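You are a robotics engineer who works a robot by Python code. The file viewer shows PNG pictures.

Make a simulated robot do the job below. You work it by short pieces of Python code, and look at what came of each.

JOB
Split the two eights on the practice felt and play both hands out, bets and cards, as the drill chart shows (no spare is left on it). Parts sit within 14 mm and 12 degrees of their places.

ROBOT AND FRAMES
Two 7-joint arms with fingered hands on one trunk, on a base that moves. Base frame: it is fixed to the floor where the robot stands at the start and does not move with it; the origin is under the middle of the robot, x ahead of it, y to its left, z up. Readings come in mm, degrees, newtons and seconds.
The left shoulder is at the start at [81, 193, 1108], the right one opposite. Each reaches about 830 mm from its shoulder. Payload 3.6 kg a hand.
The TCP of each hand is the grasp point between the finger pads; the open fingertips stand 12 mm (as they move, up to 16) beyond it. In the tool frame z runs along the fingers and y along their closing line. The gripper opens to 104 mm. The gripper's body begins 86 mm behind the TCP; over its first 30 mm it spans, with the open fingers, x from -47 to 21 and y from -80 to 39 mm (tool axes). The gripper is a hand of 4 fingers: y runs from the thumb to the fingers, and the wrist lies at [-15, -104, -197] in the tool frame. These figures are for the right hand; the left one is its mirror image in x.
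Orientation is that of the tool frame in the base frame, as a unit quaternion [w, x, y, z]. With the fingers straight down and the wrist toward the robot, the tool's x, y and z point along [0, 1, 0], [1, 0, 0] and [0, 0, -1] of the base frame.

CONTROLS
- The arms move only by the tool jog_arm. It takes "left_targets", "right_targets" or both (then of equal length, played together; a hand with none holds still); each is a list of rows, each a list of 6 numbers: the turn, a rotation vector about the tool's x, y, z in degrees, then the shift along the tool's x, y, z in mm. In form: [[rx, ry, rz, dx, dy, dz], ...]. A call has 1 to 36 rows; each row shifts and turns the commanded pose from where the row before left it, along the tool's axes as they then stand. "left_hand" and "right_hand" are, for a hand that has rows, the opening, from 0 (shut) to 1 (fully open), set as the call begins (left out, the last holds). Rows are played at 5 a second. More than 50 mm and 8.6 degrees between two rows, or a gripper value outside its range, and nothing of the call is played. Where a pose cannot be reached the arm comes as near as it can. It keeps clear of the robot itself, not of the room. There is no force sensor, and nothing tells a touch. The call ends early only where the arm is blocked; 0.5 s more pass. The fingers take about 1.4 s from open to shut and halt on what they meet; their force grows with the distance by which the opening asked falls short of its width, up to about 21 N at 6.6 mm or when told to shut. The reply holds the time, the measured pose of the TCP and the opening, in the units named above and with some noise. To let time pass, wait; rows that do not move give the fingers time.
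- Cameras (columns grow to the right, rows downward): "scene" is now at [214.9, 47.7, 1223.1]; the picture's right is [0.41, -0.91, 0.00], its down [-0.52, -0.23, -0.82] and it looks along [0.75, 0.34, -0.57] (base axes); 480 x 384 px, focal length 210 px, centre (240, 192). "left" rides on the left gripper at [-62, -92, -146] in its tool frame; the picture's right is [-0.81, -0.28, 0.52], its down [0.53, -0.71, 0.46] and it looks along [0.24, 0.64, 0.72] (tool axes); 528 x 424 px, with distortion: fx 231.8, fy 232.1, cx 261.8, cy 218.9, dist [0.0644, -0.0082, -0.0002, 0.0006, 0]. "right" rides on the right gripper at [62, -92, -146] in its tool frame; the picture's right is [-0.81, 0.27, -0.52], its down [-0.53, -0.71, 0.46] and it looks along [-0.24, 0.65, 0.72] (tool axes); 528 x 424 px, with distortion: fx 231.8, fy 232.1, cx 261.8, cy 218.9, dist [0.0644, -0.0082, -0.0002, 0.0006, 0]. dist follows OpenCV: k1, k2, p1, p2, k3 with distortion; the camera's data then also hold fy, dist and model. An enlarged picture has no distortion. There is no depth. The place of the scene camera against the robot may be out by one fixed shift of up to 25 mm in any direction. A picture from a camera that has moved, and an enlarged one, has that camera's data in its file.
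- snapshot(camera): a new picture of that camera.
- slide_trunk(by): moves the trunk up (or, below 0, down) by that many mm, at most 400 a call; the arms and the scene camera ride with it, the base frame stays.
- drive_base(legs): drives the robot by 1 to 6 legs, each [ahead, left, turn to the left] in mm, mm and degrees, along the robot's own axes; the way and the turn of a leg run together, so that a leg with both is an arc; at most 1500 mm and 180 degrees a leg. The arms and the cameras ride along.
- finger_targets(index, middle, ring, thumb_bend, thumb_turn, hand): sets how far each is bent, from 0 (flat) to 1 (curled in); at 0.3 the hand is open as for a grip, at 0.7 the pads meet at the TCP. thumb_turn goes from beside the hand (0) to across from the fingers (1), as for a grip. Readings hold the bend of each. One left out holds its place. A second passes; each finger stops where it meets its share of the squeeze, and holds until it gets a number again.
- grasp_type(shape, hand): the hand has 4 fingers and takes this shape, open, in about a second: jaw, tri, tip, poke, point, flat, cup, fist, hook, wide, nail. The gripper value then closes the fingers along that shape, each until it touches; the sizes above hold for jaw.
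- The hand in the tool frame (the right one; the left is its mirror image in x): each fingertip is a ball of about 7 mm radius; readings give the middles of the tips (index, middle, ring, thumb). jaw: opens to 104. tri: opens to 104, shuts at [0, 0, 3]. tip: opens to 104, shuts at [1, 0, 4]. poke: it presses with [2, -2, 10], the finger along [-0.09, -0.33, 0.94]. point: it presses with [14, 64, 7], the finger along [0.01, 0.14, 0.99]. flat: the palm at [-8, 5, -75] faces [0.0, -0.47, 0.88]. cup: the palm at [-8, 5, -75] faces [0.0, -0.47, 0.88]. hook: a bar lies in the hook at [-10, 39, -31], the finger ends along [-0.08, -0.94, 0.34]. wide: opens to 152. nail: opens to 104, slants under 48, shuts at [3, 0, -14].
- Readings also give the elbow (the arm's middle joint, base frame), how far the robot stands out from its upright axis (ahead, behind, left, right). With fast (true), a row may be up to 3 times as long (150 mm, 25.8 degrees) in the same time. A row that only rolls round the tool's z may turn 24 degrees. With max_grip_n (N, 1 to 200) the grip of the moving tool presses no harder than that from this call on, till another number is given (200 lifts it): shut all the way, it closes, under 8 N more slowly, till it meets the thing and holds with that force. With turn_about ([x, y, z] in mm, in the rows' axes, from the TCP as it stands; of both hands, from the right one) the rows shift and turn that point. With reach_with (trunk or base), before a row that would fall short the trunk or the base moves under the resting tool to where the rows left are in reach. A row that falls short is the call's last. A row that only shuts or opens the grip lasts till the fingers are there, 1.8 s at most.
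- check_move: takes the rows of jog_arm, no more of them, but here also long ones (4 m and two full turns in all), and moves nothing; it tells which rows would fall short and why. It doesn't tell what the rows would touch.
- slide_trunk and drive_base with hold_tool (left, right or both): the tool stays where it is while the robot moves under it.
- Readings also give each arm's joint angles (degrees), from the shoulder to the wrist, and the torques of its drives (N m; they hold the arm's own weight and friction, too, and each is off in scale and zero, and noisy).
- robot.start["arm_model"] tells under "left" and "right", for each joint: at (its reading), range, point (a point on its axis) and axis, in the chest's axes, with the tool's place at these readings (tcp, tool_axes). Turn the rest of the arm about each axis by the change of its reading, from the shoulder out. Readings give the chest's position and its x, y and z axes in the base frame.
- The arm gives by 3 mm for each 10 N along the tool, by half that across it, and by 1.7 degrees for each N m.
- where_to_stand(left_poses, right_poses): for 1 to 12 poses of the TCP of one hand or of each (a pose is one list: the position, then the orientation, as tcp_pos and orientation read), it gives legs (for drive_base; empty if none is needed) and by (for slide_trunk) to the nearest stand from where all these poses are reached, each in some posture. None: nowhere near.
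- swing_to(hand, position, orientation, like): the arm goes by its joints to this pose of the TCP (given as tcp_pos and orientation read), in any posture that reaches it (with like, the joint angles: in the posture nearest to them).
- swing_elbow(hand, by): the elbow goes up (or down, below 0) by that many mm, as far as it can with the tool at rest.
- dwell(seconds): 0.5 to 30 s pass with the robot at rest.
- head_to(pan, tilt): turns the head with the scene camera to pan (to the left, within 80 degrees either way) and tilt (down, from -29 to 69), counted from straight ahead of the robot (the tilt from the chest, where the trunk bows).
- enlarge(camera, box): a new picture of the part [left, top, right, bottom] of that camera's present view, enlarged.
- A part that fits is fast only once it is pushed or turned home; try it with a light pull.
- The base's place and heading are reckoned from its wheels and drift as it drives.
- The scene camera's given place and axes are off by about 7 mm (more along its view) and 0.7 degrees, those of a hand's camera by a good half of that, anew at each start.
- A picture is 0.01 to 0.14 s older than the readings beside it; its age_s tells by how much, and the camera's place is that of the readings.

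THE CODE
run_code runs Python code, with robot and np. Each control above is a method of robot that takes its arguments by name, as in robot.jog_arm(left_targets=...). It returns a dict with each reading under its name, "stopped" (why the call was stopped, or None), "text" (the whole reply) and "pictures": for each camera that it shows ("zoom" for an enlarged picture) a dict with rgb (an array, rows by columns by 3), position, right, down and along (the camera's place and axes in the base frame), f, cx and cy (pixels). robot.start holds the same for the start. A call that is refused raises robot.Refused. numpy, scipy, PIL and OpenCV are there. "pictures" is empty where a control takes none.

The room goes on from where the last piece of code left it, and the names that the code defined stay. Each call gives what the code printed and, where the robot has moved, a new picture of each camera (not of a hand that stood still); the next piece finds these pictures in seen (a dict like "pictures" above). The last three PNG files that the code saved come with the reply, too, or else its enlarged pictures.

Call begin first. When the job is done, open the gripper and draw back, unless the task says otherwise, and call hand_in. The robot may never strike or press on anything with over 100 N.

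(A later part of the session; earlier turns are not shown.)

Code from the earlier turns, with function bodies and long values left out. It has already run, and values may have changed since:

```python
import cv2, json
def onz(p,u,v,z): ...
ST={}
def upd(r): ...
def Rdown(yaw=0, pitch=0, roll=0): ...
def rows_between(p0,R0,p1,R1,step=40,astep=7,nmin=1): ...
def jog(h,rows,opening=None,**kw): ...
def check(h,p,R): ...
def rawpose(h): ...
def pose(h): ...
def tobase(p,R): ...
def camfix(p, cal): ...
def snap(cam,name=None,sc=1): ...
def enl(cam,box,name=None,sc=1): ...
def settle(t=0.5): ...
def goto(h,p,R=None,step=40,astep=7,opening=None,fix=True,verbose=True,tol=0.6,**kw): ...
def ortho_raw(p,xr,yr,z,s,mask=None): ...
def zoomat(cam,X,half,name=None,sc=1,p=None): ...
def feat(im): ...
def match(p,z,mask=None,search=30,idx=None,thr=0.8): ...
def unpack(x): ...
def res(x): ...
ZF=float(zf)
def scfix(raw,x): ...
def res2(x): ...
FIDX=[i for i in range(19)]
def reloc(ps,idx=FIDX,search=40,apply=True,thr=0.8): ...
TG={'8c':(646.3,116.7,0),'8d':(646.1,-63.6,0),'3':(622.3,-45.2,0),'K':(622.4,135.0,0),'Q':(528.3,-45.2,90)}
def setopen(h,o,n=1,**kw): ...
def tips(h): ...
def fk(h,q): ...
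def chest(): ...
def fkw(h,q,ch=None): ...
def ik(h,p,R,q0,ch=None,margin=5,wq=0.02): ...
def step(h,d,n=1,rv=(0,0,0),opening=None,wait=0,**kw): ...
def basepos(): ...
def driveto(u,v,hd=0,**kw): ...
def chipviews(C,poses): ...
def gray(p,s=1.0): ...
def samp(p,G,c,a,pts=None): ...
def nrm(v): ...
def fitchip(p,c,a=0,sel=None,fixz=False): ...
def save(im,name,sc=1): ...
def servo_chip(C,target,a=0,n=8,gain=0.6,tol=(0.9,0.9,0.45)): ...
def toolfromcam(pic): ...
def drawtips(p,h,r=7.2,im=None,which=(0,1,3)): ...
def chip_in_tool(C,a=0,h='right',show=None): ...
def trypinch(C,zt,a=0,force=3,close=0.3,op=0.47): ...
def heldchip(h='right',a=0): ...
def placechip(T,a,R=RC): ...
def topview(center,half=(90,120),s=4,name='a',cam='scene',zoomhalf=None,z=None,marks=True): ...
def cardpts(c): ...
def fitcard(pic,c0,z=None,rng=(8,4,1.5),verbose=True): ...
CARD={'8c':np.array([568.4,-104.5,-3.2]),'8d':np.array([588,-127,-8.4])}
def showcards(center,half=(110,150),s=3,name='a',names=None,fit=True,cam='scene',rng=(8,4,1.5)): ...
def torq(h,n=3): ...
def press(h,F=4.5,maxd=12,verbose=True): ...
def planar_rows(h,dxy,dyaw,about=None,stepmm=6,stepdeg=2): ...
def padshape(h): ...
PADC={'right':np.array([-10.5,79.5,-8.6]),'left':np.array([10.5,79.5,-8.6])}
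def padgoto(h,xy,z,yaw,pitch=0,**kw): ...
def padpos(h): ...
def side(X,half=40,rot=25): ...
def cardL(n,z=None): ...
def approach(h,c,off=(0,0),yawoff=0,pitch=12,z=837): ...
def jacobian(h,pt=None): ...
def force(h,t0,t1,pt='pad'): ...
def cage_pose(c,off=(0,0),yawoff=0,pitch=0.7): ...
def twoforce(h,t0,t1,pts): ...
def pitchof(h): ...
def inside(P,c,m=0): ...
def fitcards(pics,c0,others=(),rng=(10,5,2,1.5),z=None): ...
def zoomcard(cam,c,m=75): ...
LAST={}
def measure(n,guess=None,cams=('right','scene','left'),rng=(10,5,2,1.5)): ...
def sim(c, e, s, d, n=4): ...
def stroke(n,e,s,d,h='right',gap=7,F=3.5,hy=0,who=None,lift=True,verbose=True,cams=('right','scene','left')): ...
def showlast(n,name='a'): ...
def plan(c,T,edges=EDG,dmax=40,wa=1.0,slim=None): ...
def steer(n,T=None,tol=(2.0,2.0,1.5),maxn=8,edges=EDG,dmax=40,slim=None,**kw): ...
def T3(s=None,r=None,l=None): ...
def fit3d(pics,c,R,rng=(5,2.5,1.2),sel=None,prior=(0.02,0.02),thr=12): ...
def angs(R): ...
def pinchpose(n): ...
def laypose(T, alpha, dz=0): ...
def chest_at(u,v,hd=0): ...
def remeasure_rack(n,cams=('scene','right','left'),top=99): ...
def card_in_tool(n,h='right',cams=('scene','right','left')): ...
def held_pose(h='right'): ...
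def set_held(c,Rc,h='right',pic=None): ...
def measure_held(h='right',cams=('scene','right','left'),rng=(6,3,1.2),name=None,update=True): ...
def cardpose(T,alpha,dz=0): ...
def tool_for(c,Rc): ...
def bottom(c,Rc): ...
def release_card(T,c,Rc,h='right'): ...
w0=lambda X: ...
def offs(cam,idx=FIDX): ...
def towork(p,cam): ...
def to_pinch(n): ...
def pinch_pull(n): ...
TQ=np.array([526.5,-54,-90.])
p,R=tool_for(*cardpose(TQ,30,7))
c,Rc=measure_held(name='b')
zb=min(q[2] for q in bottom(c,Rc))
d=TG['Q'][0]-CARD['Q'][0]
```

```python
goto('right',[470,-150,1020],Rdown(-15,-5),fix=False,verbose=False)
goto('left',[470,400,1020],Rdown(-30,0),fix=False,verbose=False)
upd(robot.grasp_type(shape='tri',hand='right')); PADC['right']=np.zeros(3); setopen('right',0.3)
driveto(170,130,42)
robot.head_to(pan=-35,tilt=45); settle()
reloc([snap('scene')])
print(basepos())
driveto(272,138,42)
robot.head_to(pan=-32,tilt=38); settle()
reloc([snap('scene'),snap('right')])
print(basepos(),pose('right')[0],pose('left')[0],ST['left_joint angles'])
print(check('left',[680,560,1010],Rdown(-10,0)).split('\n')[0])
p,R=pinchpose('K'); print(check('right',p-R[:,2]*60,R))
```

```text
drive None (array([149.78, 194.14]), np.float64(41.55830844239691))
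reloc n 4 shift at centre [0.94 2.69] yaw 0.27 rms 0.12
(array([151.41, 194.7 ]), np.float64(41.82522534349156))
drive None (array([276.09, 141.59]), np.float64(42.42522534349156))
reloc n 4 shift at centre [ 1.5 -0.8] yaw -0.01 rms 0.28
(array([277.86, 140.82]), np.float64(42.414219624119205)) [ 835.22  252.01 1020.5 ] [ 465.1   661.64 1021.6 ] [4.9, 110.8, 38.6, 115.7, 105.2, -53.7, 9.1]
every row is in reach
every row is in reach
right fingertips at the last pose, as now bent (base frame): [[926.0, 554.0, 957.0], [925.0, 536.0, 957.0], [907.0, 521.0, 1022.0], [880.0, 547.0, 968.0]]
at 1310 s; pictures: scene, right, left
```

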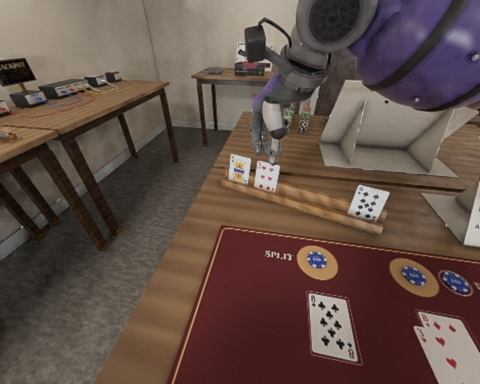

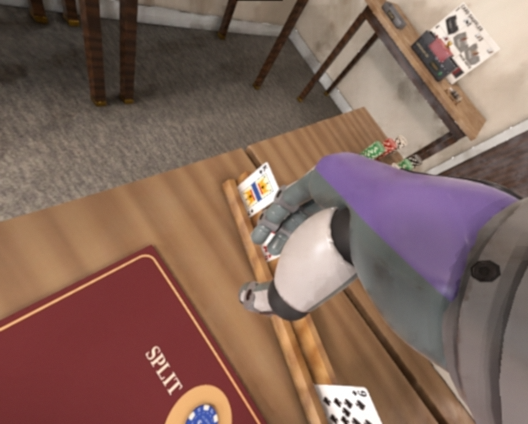

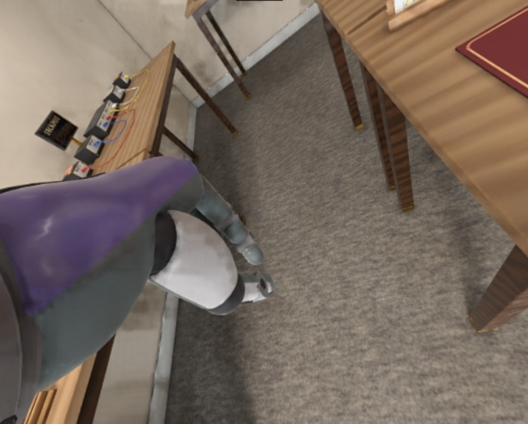

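```python
goto('left',[680,560,1010],Rdown(-10,0),fix=False)
goto('right',[850,220,1005],Rdown(-10,-8),fix=False)
reloc([snap('scene'),snap('right'),snap('left')])
to_pinch('K')
```

```text
left at [ 679.94  559.84 1011.7 ] err [-0.06 -0.16  1.7 ] 0.6 joints [-28.2, 146.9, 66.1, 91.2, 114.3, -46.1, -0.2]
right at [ 848.35  219.97 1005.5 ] err [-1.65 -0.03  0.5 ] 0.33 joints [128.2, 67.6, -75.5, 116.9, -109.3, 110.9, -86.7]
reloc n 4 shift at centre [-0.34 -0.63] yaw -0.03 rms 0.36
K [1003.65  334.32  871.94] {'lean': 12.4, 'yaw': -15.0, 'roll': 0.7} [94, 94, 94] 0.18
every row is in reach
right at [1020.57  328.35  947.2 ] err [ 0.74 -1.03 -2.88] 0.24 joints [124.7, 35.9, -82.7, 49.3, -117.8, 89.5, -110.5]
K [1002.46  334.03  871.88] {'lean': 15.0, 'yaw': -15.9, 'roll': 0.1} [94, 65, 66] 0.09
right at [1015.79  331.63  922.  ] err [1.62 1.01 1.7 ] 0.3 joints [122.0, 36.3, -83.1, 51.4, -118.3, 87.8, -107.5]
[-1.7  -2.44 19.78] [84, 57, 67] 0.08
[ 0.67 -0.72  5.1 ] [76, 55, 66] 0.1
[-0.36 -0.61  3.17] [78, 53, 66] 0.12
at 1323 s; pictures: scene, right, left, a.png
```

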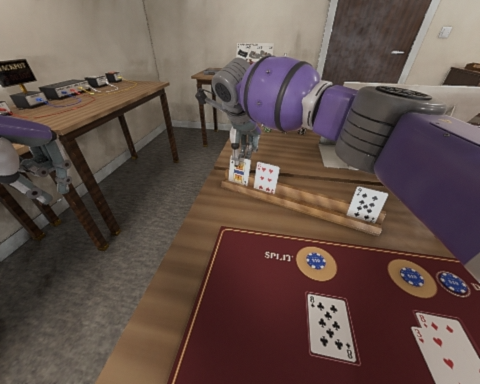

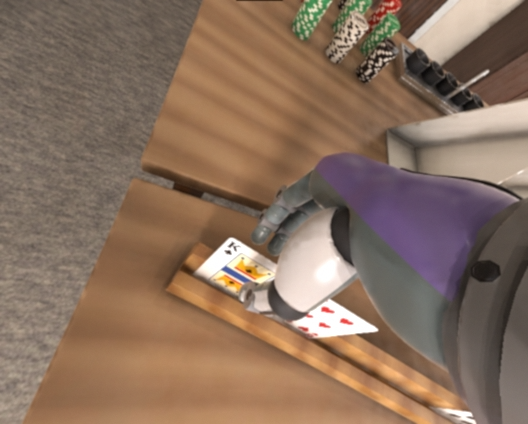

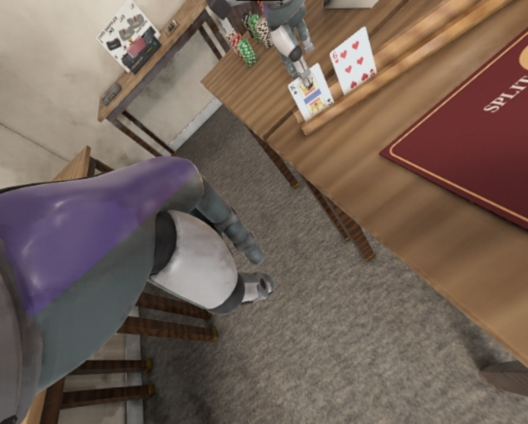

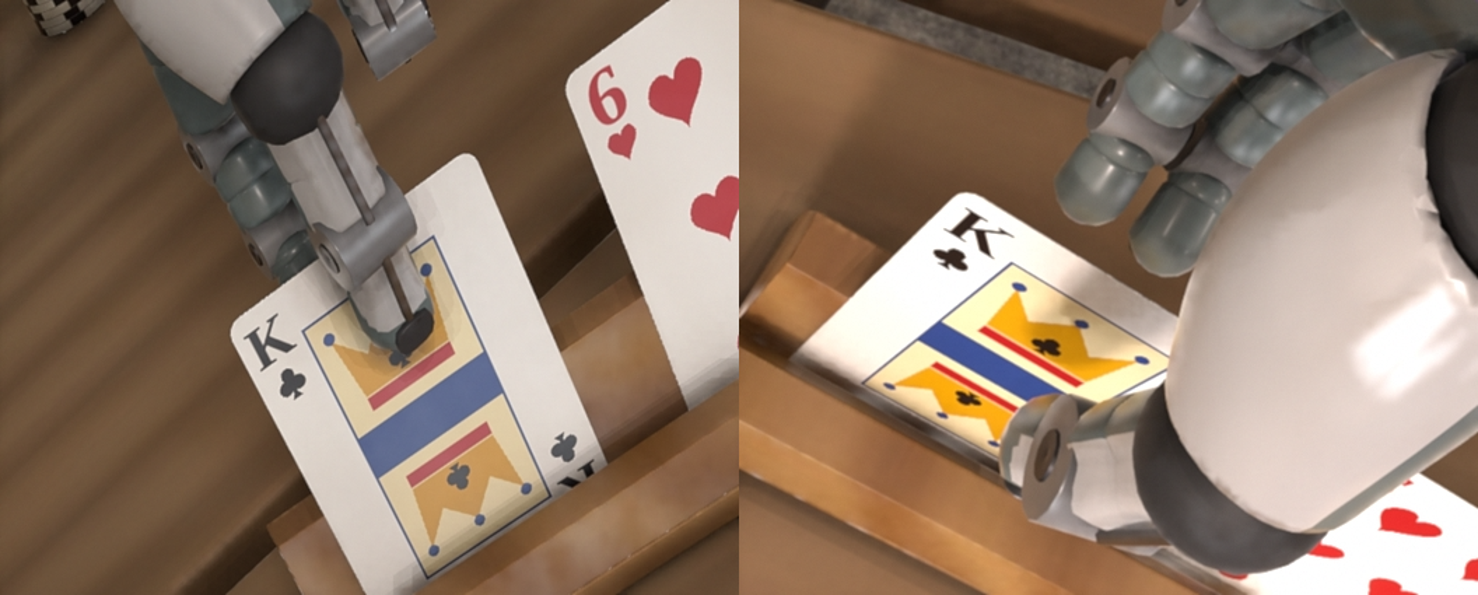

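```python
pinch_pull('K')
```

```text
0.0 [[8.1, 2.6, 3.4], [-9.2, 4.8, 2.4], [-25.5, -5.7, -60.1], [0.2, -8.9, 2.4]]
[1000.72  333.93  872.8 ] {'lean': 12.0, 'yaw': -15.0, 'roll': 0.4} [79, 49, 68] 0.08813248069856883
held: centre [1000.3   333.54  887.39] {'lean': 18.5, 'yaw': -6.5, 'roll': 3.4} in tool [-0.86 -5.99 34.93] rot [  6.42   0.73 -10.21] [124, 101, 82] 0.18
held: centre [1008.74  330.25  926.74] {'lean': 16.6, 'yaw': -6.7, 'roll': 3.2} in tool [-0.24 -4.82 35.14] rot [ 4.53  0.71 -9.97] [124, 101, 83] 0.09
at 1331 s; pictures: scene, right, a.png
```

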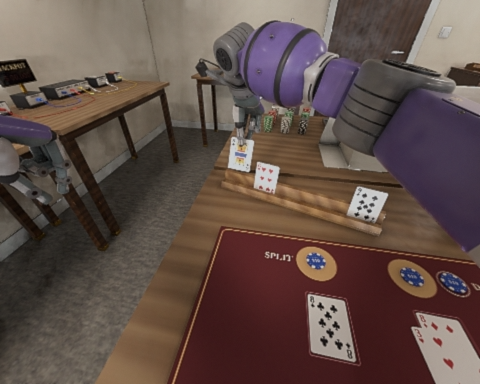

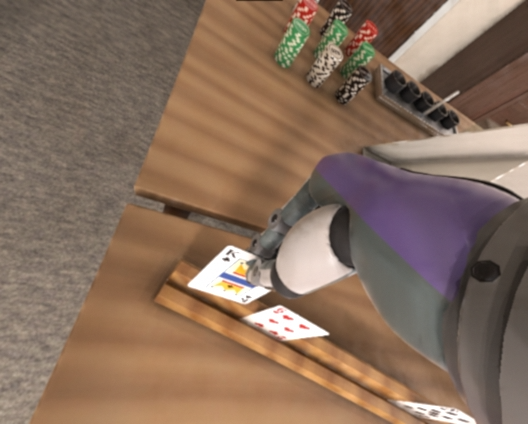

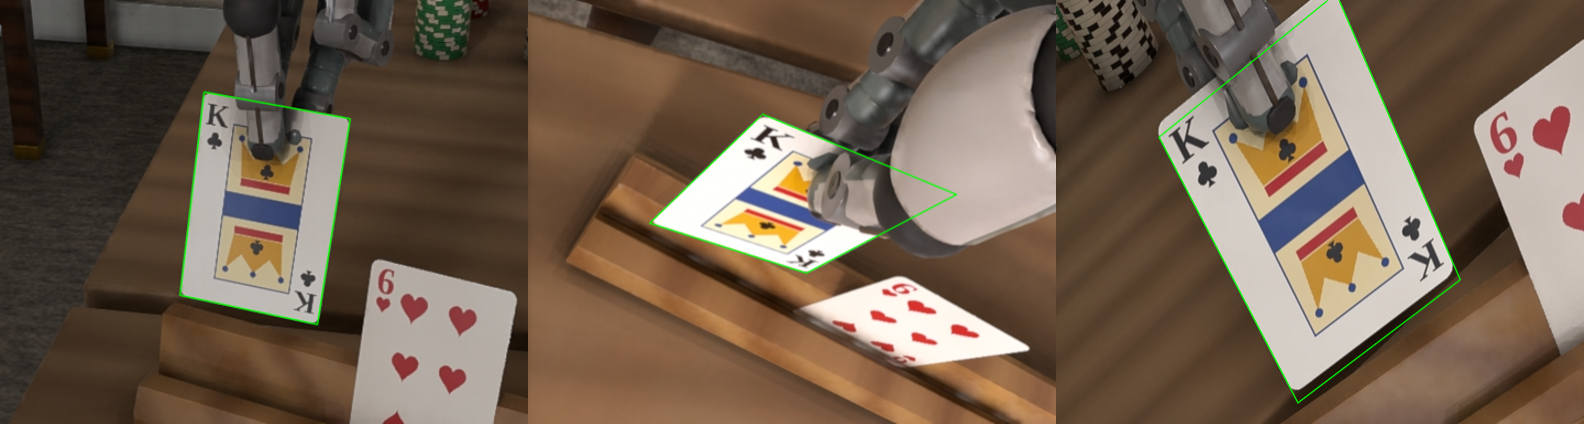

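```python
jog('right',[[0,0,0,0,0,-10]]*2)
goto('right',[860,240,995],Rdown(-10,-15),step=20,fix=False,verbose=False)
goto('left',[520,620,1010],Rdown(10,0),fix=False,verbose=False)
driveto(150,130,42)
driveto(140,150,0)
driveto(150,285,0)
robot.head_to(pan=-15,tilt=45); settle()
reloc([snap('scene'),snap('left')])
print(basepos(),pose('right')[0],pose('left')[0],ST['right_joint angles'])
goto('left',[610,440,950],Rdown(-55,10),fix=False)
measure_held()
TK=np.array([622.4+10,135.0,0])
p,R=tool_for(*cardpose(TK,50,45)); print(check('right',p,R))
goto('right',p,R,step=15,astep=3,fix=False)
measure_held(name='a')
```

```text
drive None (array([150.79, 132.17]), np.float64(41.38595969713691))
drive None (array([142.47, 149.64]), np.float64(0.08595969713690721))
drive None (array([152.17, 281.1 ]), np.float64(-0.2140403028630935))
reloc n 6 shift at centre [-0.44  0.48] yaw -0.17 rms 0.16
(array([151.68, 283.4 ]), np.float64(-0.3838705406380747)) [652.01 -33.52 997.4 ] [ 658.26  474.02 1007.9 ] [126.6, 63.5, -76.1, 106.9, -105.7, 108.0, -90.1]
left at [610.12 441.06 951.2 ] err [0.12 1.06 1.2 ] 0.23 joints [-21.4, 108.3, 52.4, 127.2, 101.1, -34.6, -5.6]
held: centre [643.82 -23.22 964.26] {'lean': 19.5, 'yaw': -48.6, 'roll': 1.0} in tool [ 0.31 -4.43 34.96] rot [ 4.56  0.   -3.93] [108, 49, 71] 0.1
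every row is in reach
right fingertips at the last pose, as now bent (base frame): [[578.0, 280.0, 921.0], [584.0, 264.0, 923.0], [613.0, 255.0, 982.0], [572.0, 270.0, 930.0]]
right at [640.78 134.44 927.1 ] err [ 0.4  -0.05 -2.33] 0.23 joints [118.6, 41.1, -78.3, 97.2, -94.1, 100.7, -121.8]
held: centre [617.26 133.71 901.12] {'lean': 39.3, 'yaw': 0.7, 'roll': 0.6} in tool [-0.38 -4.27 34.86] rot [ 3.87 -0.15 -4.81] [103, 93, 98] 0.09
at 1350 s; pictures: scene, right, left, a.png
```

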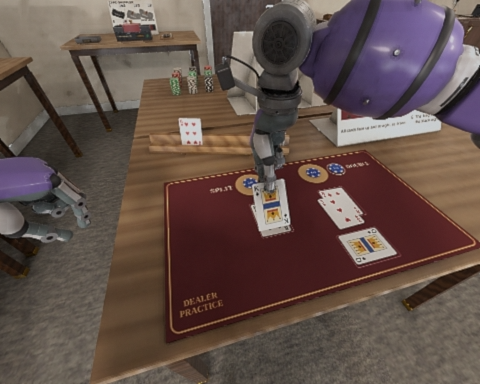

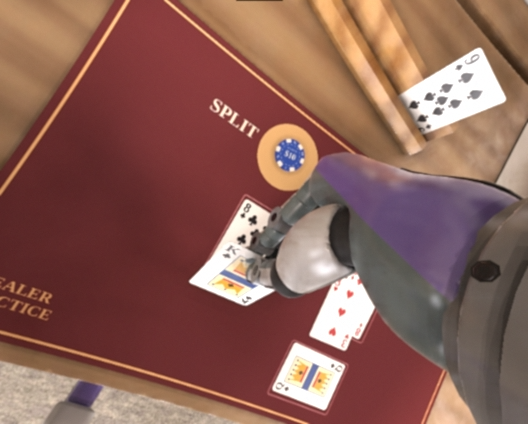

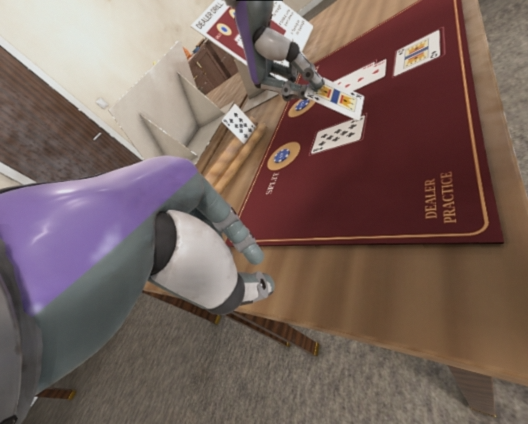

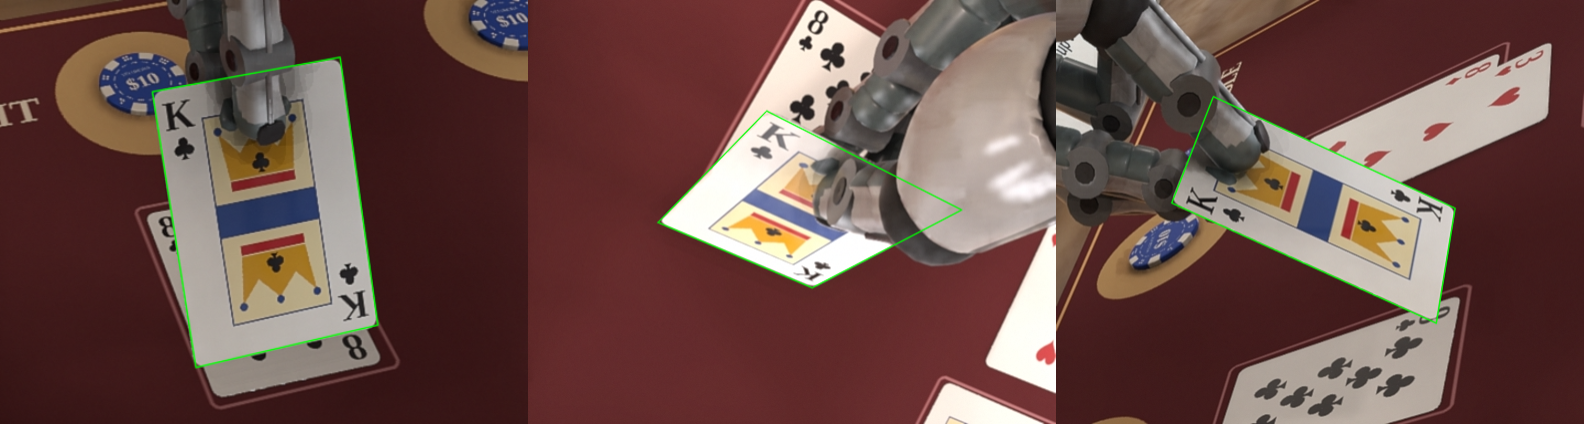

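```python
p,R=tool_for(*cardpose(TK,30,22)); print(check('right',p,R).split('\n')[0])
goto('right',p,R,step=10,astep=3,fix=False)
c,Rc=measure_held()
p,R=tool_for(*cardpose(TK,30,7))
goto('right',p,R,step=5,astep=2,fix=False)
c,Rc=measure_held(name='b'); print(bottom(c,Rc),pitchof('right'))
zb=min(q[2] for q in bottom(c,Rc))
if abs(zb-ZF-7)<3.5 and abs(bottom(c,Rc)[0][2]-bottom(c,Rc)[1][2])<2.5:
    release_card(TK,c,Rc)
    CARD['K']=np.array(TG['K'],float)
    print(measure('K')-TG['K'],LAST['cnt'],measure('8c')-TG['8c']); showlast('K','c')
```

```text
every row is in reach
right at [657.71 136.48 885.2 ] err [-0.06  1.45  0.67] 0.4 joints [118.6, 27.9, -88.5, 67.3, -83.1, 105.2, -136.3]
held: centre [626.26 136.1  868.45] {'lean': 59.8, 'yaw': 0.7, 'roll': 2.5} in tool [-0.9  -4.39 35.74] rot [ 4.09  0.71 -7.41] [123, 60, 82] 0.16
right at [660.12 135.39 870.  ] err [ 1.57 -0.55  0.04] 0.12 joints [117.6, 26.4, -89.9, 65.6, -84.9, 104.8, -135.8]
held: centre [626.93 135.28 854.54] {'lean': 60.6, 'yaw': 1.4, 'roll': 2.8} in tool [ 0.03 -5.37 35.51] rot [  4.66   1.07 -10.49] [123, 101, 120] 0.18
[array([587.42, 167.11, 834.3 ]), array([588.96, 103.7 , 831.2 ])] -55.19780396391271
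at 1354 s; pictures: scene, right, b.png
```

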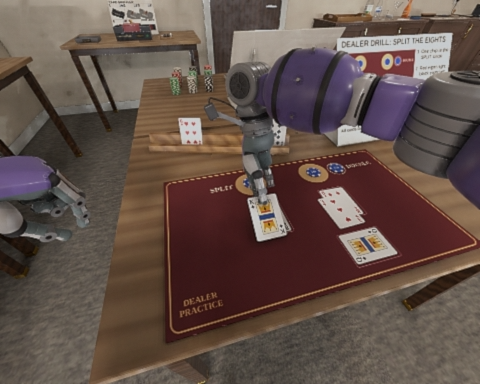

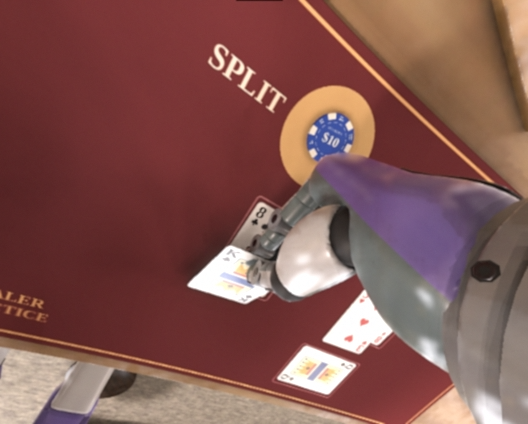

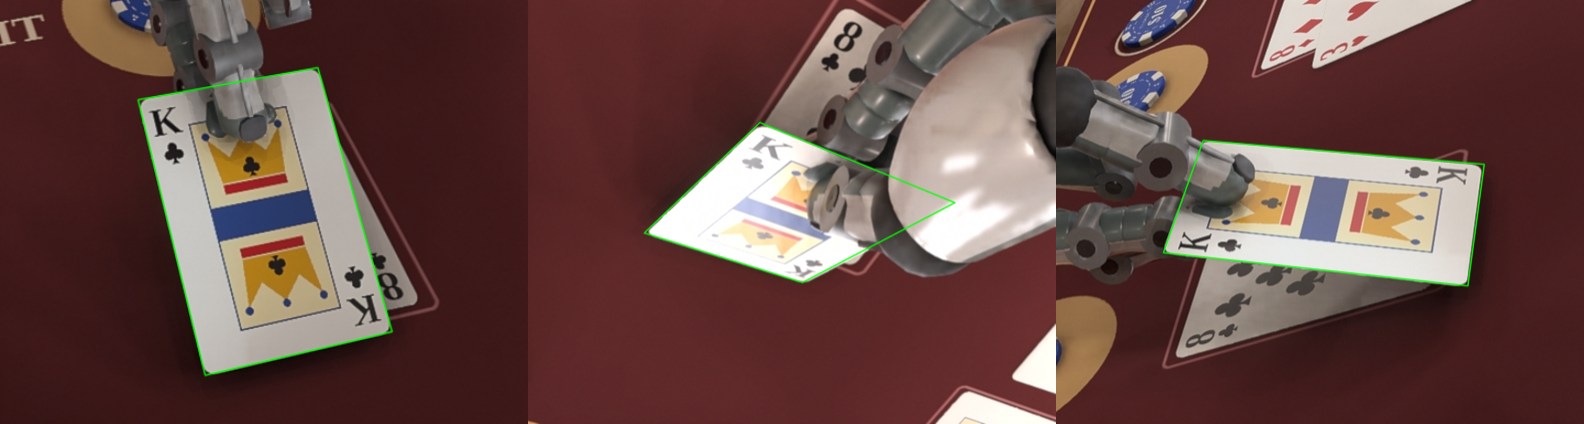

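```python
c,Rc=measure_held(); print(bottom(c,Rc))
release_card(TK,c,Rc)
CARD['K']=np.array(TG['K'],float)
print(measure('K')-TG['K'],LAST['cnt'],measure('8c')-TG['8c']); showlast('K','c')
```

```text
held: centre [626.94 135.28 854.54] {'lean': 60.7, 'yaw': 1.4, 'roll': 2.8} in tool [ 0.03 -5.36 35.51] rot [  4.68   1.07 -10.51] [123, 100, 120] 0.2
[array([587.41, 167.1 , 834.32]), array([588.96, 103.7 , 831.2 ])]
held: centre [625.79 133.74 847.01] {'lean': 60.7, 'yaw': 0.8, 'roll': -0.3} in tool [-0.8  -6.03 34.45] rot [ 4.7  -0.08 -7.6 ] [125, 100, 120] 0.2
[array([586.55, 164.81, 825.13]), array([587.49, 101.32, 825.42])]
opened [658.36 134.47 861.7 ] [[663.94 141.19 846.04]
 [662.41 124.5  848.33]]
lowered [658.41 134.66 852.3 ] [[663.99 141.39 836.64]
 [662.95 123.95 838.77]]
[-5.04 -4.12 -5.95] [84, 84, 71] [-0.09  0.9  -0.87]
at 1367 s; pictures: scene, right, a.png, c.png
```

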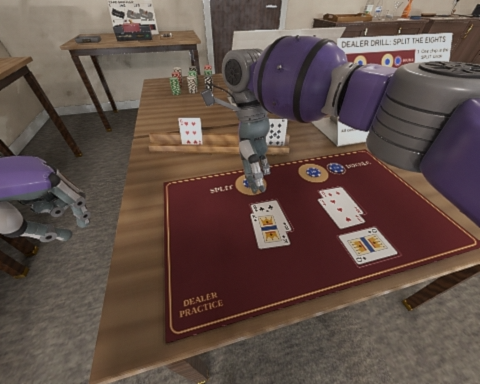

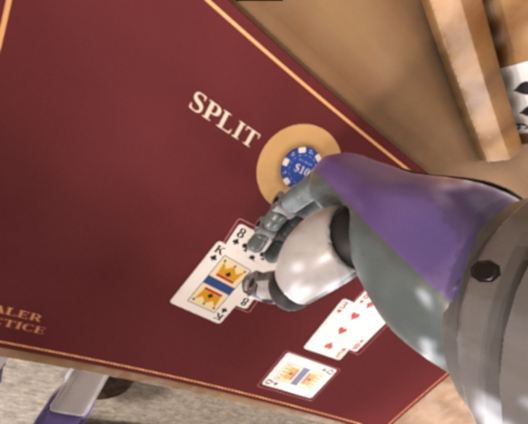

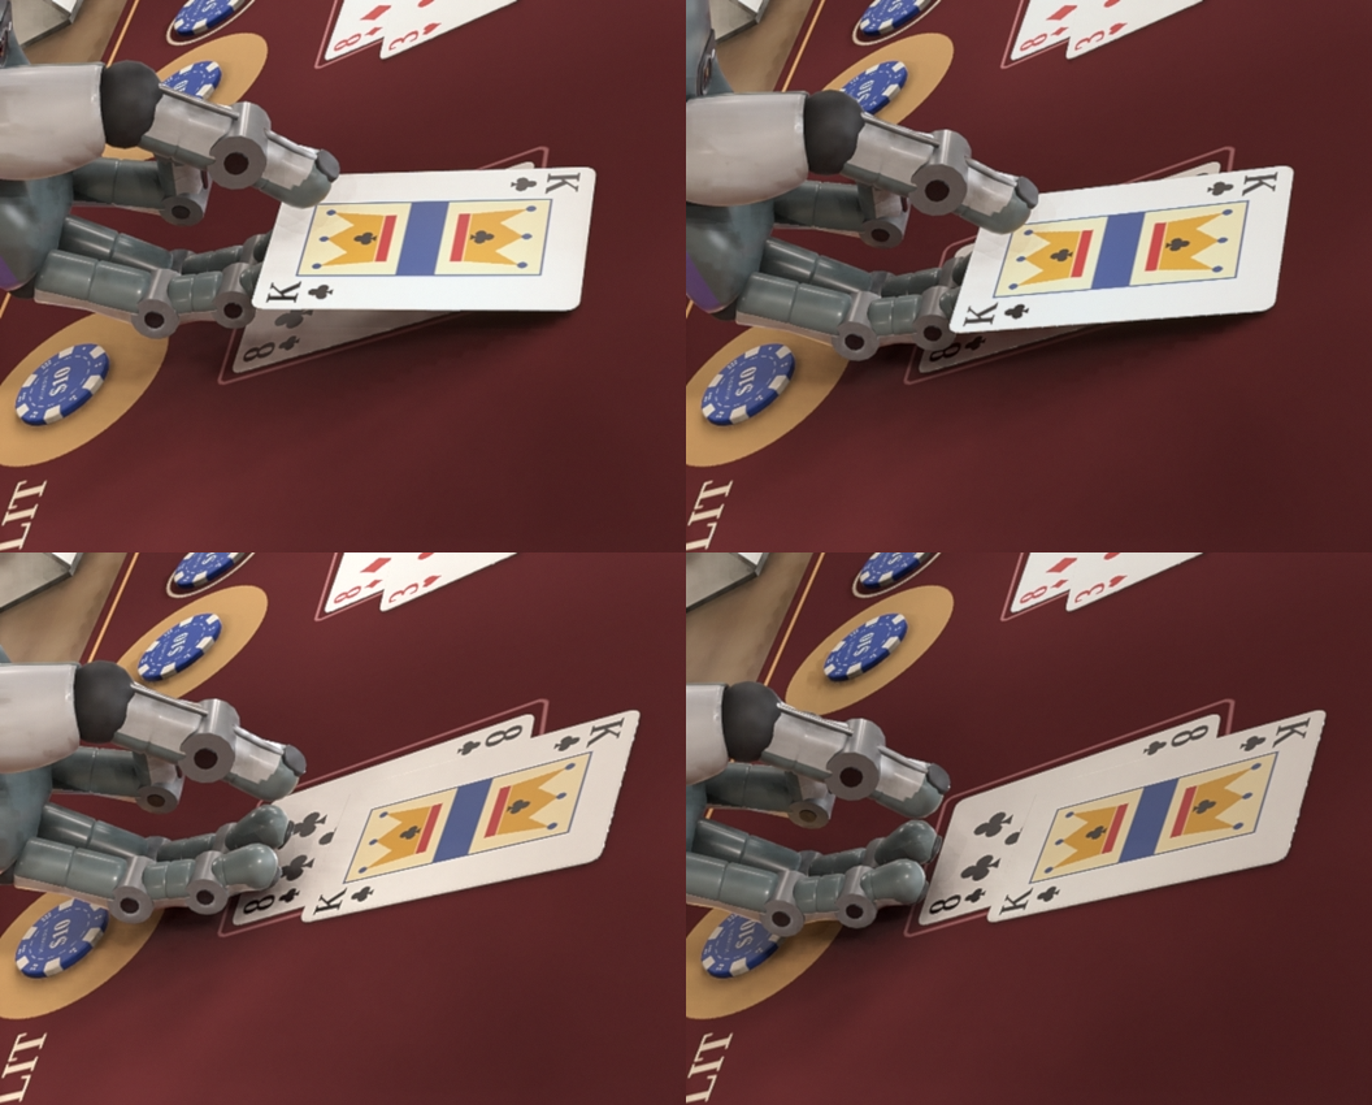

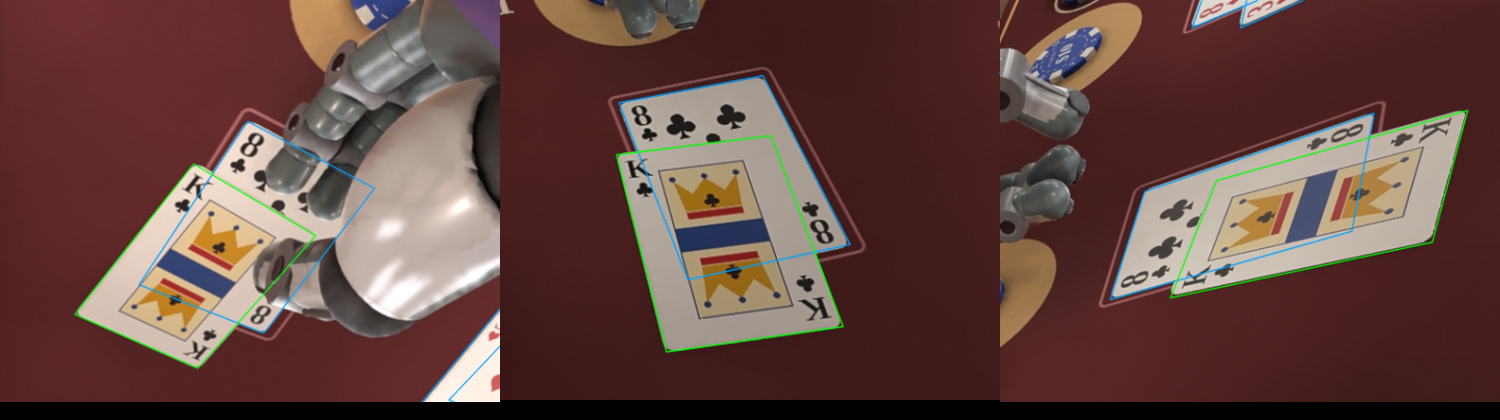

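```python
step('right',[0,0,50],3)
goto('right',[700,60,930],Rdown(0,-5),fix=False)
goto('left',[700,480,990],Rdown(-45,0),fix=False,verbose=False)
upd(robot.grasp_type(shape='tip',hand='right')); setopen('right',0.4,max_grip_n=200)
driveto(20,270)
robot.head_to(pan=-8,tilt=45); settle()
goto('right',[550,10,900],Rdown(0,-5),fix=False,verbose=False)
reloc([snap('scene'),snap('right'),snap('left')])
print(measure('K')-TG['K'],LAST['cnt'])
stroke('K',(1,0),-16,(TG['K'][0]-CARD['K'][0])*1.1,F=3)
print(CARD['K']-TG['K'],measure('8c')-TG['8c'])
showlast('K','a')
```

```text
right at [699.71  61.11 930.4 ] err [-0.29  1.11  0.4 ] 0.45 joints [128.5, 59.4, -92.6, 111.5, -111.6, 72.6, -124.5]
drive None (array([ 21.  , 272.04]), np.float64(0.5161294593619257))
reloc n 7 shift at centre [-0.54 -1.15] yaw -0.1 rms 0.47
[-4.79 -4.24 -6.09] [28, 83, 83]
K (1, 0) s -16.0/-15.3 d 5.3/3.0 F -2.4 -> [621.96 131.7   -3.4 ] pred [620.27 130.49  -5.  ] reach 1.3 [70, 72, 80]
[-0.44 -3.3  -3.4 ] [-0.91  0.86 -0.89]
at 1397 s; pictures: scene, right, left, a.png
```

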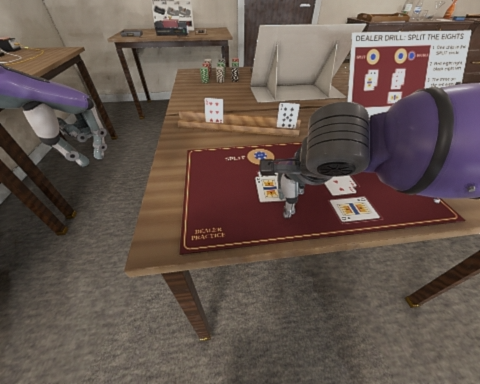

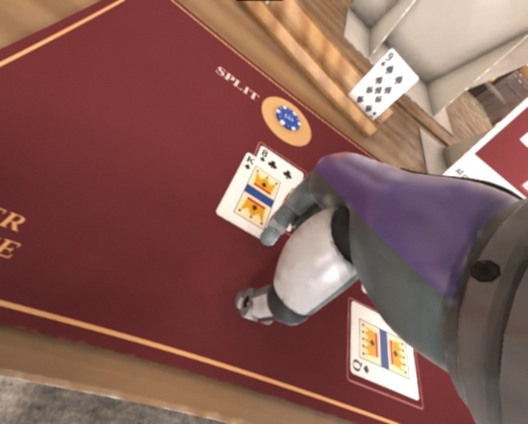

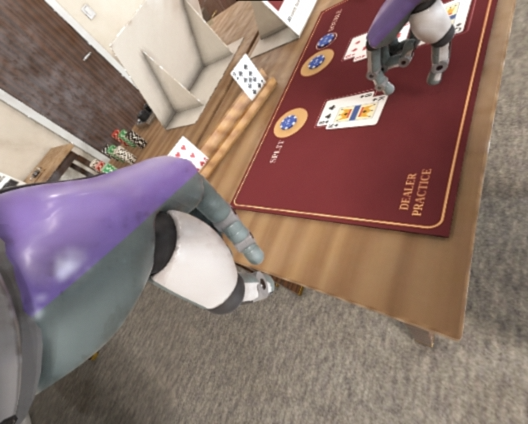

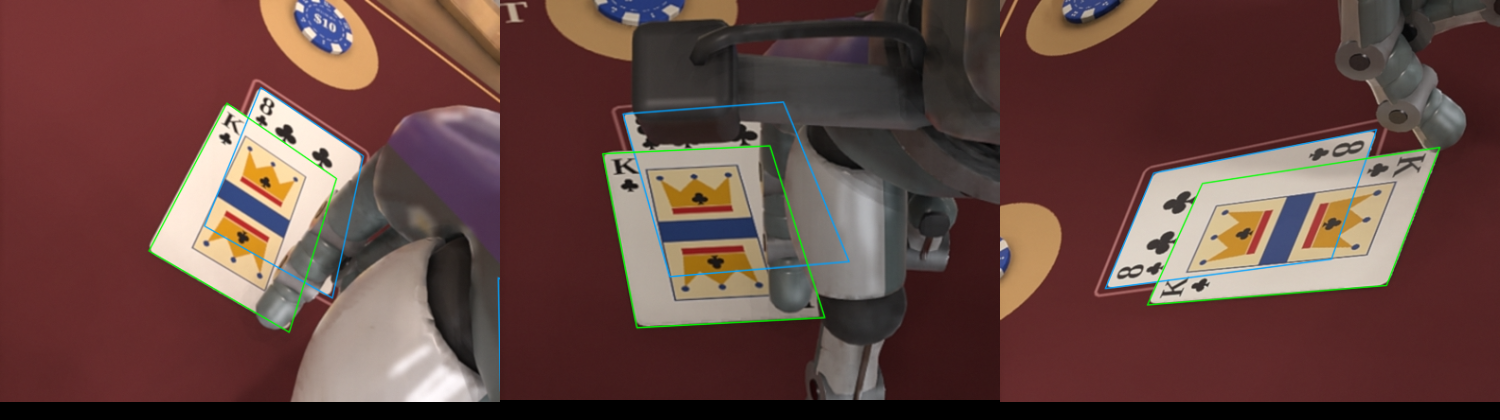

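```python
stroke('K',(0,1),-25,4.2,F=3,gap=5)
step('right',[0,0,60],3)
goto('right',[520,-160,960],Rdown(0,-5),fix=False,verbose=False)
reloc([snap('scene'),snap('right'),snap('left')])
for n in CARD: print(n,measure(n)-TG[n],LAST['cnt'])
zz=showcards((640,30),half=(190,310),s=2.2,name='a')
```

```text
K (0, 1) s -25.0/-25.0 d 4.2/2.9 F -1.6 -> [622.11 133.55  -0.74] pred [622.08 133.97  -1.88] reach 2.4 [83, 83, 83]
reloc n 6 shift at centre [0.09 0.05] yaw 0.03 rms 0.28
8c [-0.3   1.12 -1.03] [83, 83, 83]
8d [ 0.14  2.73 -1.84] [83, 83, 83]
3 [ 0.22 -0.26  1.73] [83, 83, 79]
Q [ 1.55  0.84 -0.51] [138, 138, 136]
K [-0.16 -1.16 -0.63] [38, 83, 83]
at 1416 s; pictures: scene, right, a.png
```

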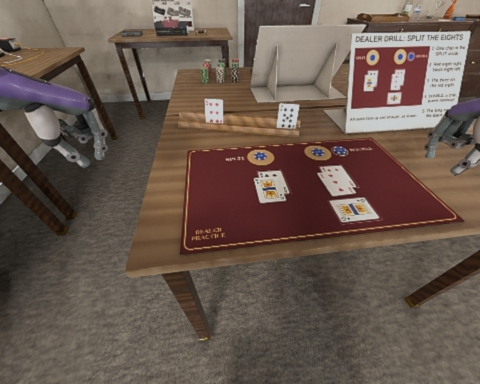

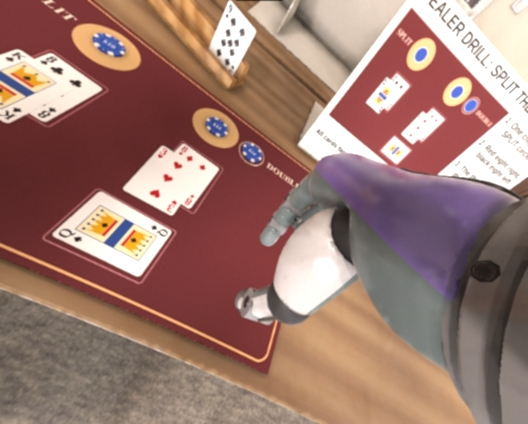

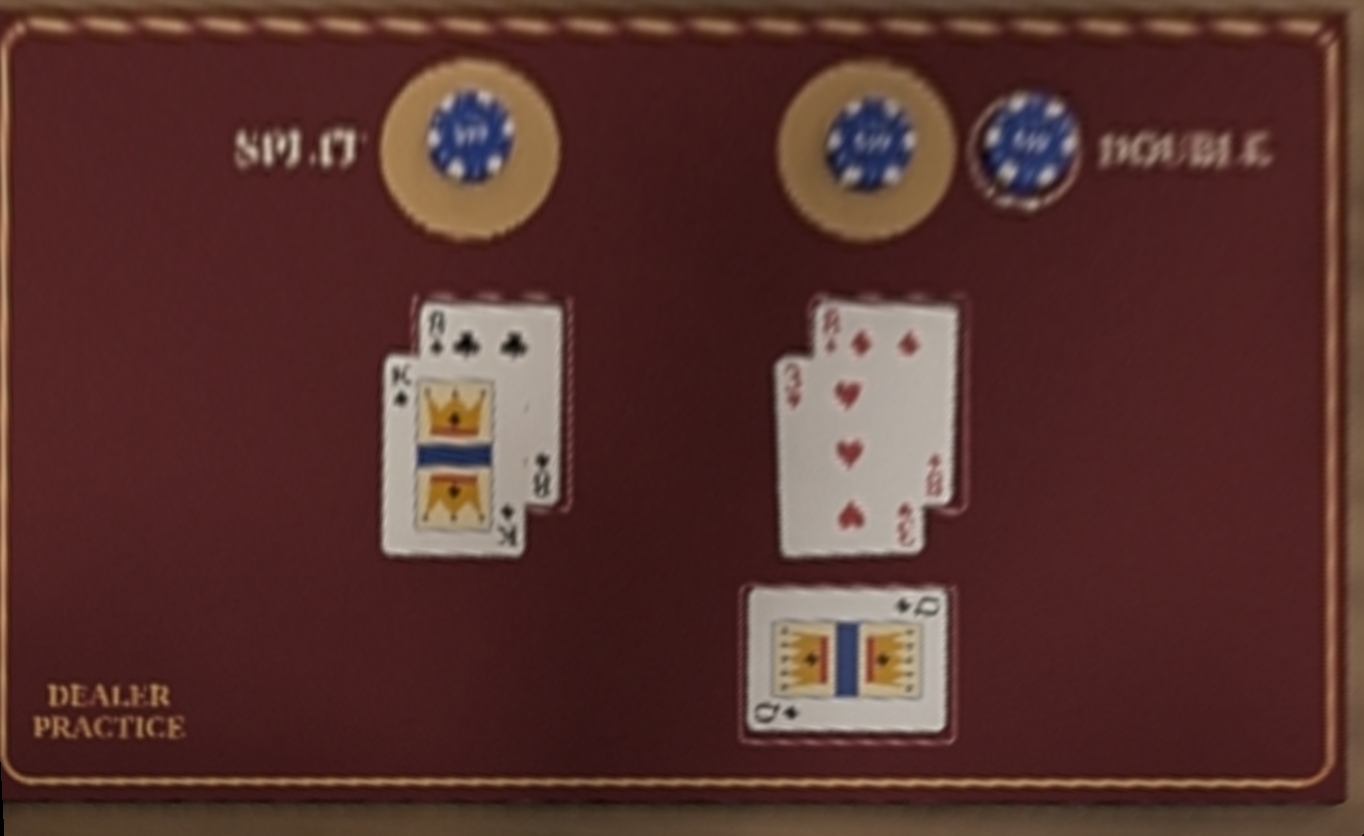

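```python
goto('right',[450,-100,1050],Rdown(0,0),fix=False,verbose=False)
goto('left',[450,640,1050],Rdown(0,0),fix=False,verbose=False)
upd(robot.grasp_type(shape='jaw',hand='right')); upd(robot.grasp_type(shape='jaw',hand='left'))
driveto(-10,-130)
robot.head_to(pan=0,tilt=38); settle(2)
reloc([snap('scene'),snap('left')])
for n in CARD: print(n,measure(n,cams=('scene','left'))-TG[n],LAST['cnt'])
for nm,T,a in [('split',(762.4,126.8),-6),('bet',(762,-53.5),-14),('double',(761.6,-125.1),-20)]:
    z=zoomat('scene',[T[0],T[1],ZF+3],30); print(nm,fitchip(z,np.array([T[0],T[1],ZF+3.3]),a,fixz=True)[0][:2]-T)
zoomat('scene',[640,20,ZF],75,'a',2.5)
z1=zoomat('right',[940,-697,826],40); z2=zoomat('scene',[940,150,865],60)
save(np.hstack([cv2.resize(z1['rgb'],(480,384)),z2['rgb']]),'b',1.5)
print(ST['left_opening'],ST['right_opening'],pose('left')[0],pose('right')[0])
```

```text
drive None (array([ -13.28, -119.54]), np.float64(-0.35084998910951803))
reloc n 5 shift at centre [-1.29 -3.19] yaw -0.06 rms 0.48
8c [-0.42  1.39 -1.01] [83, 83]
8d [ 0.19  2.9  -1.83] [83, 83]
3 [0.13 0.09 1.59] [83, 83]
Q [ 1.43  0.9  -0.43] [138, 138]
K [-0.36 -0.62 -0.78] [83, 83]
split [2.19 1.53]
bet [-0.74  0.91]
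double [0.03 0.73]
97.2 104.3 [ 416.82  239.31 1050.6 ] [ 411.38 -498.76 1049.5 ]
at 1438 s; pictures: scene, right, left, a.png, b.png
```

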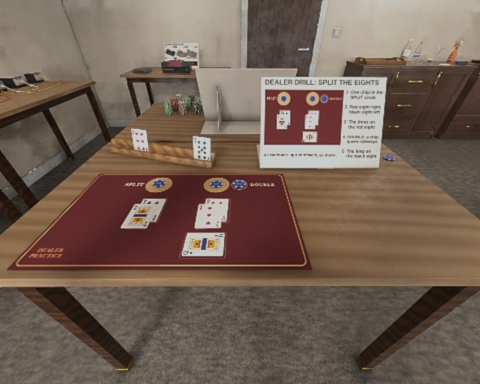

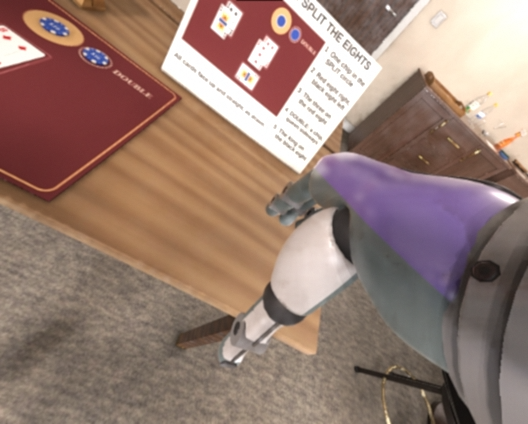

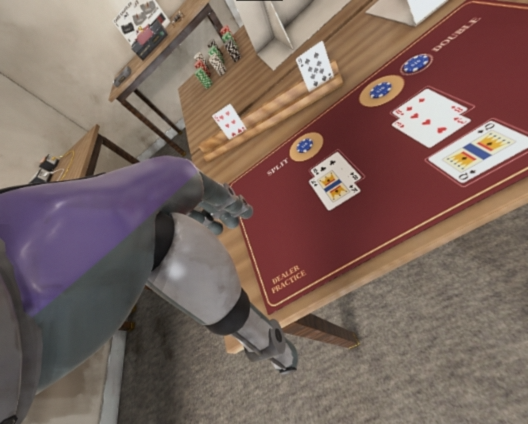

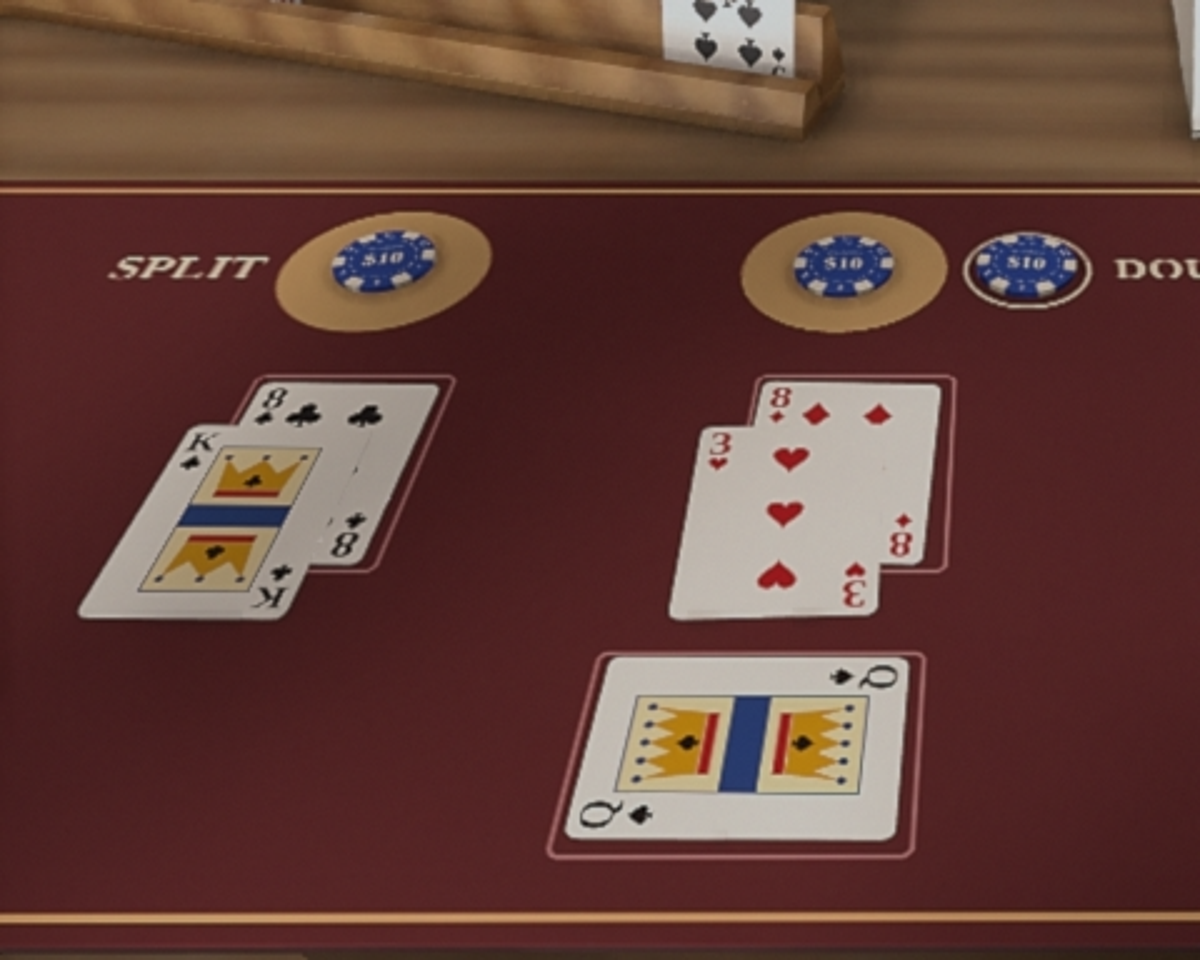

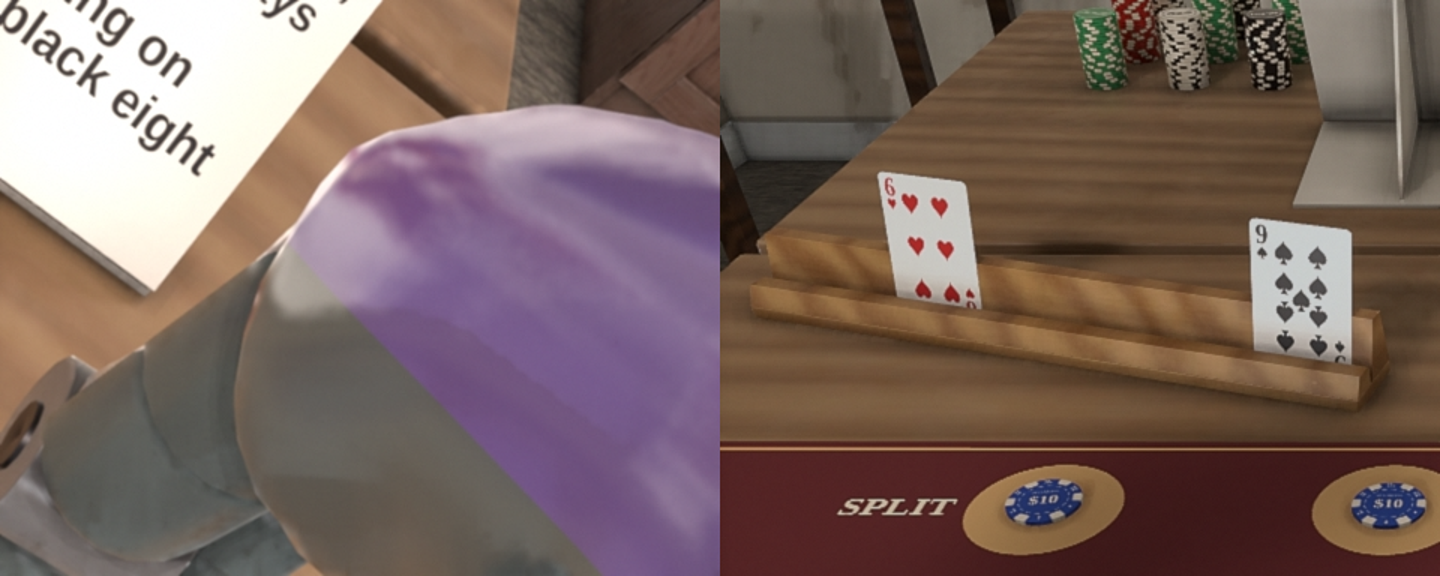

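```python
robot.head_to(pan=-30,tilt=28); settle()
z=zoomat('scene',[940,-697,826],25,'a',1.5); print(onz(z,240,192,828))
```

```text
[ 933.86 -694.12  828.  ]
at 1442 s; pictures: scene, a.png
```

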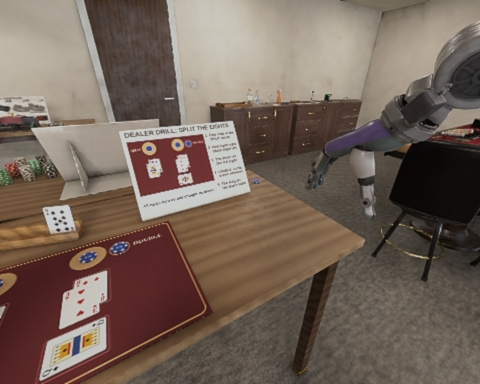

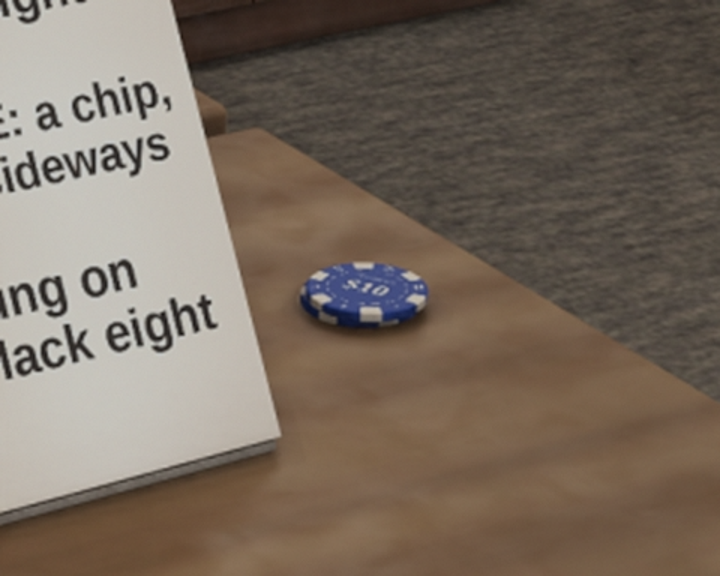

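Request:
hand_in()

```text
Handed in.
```

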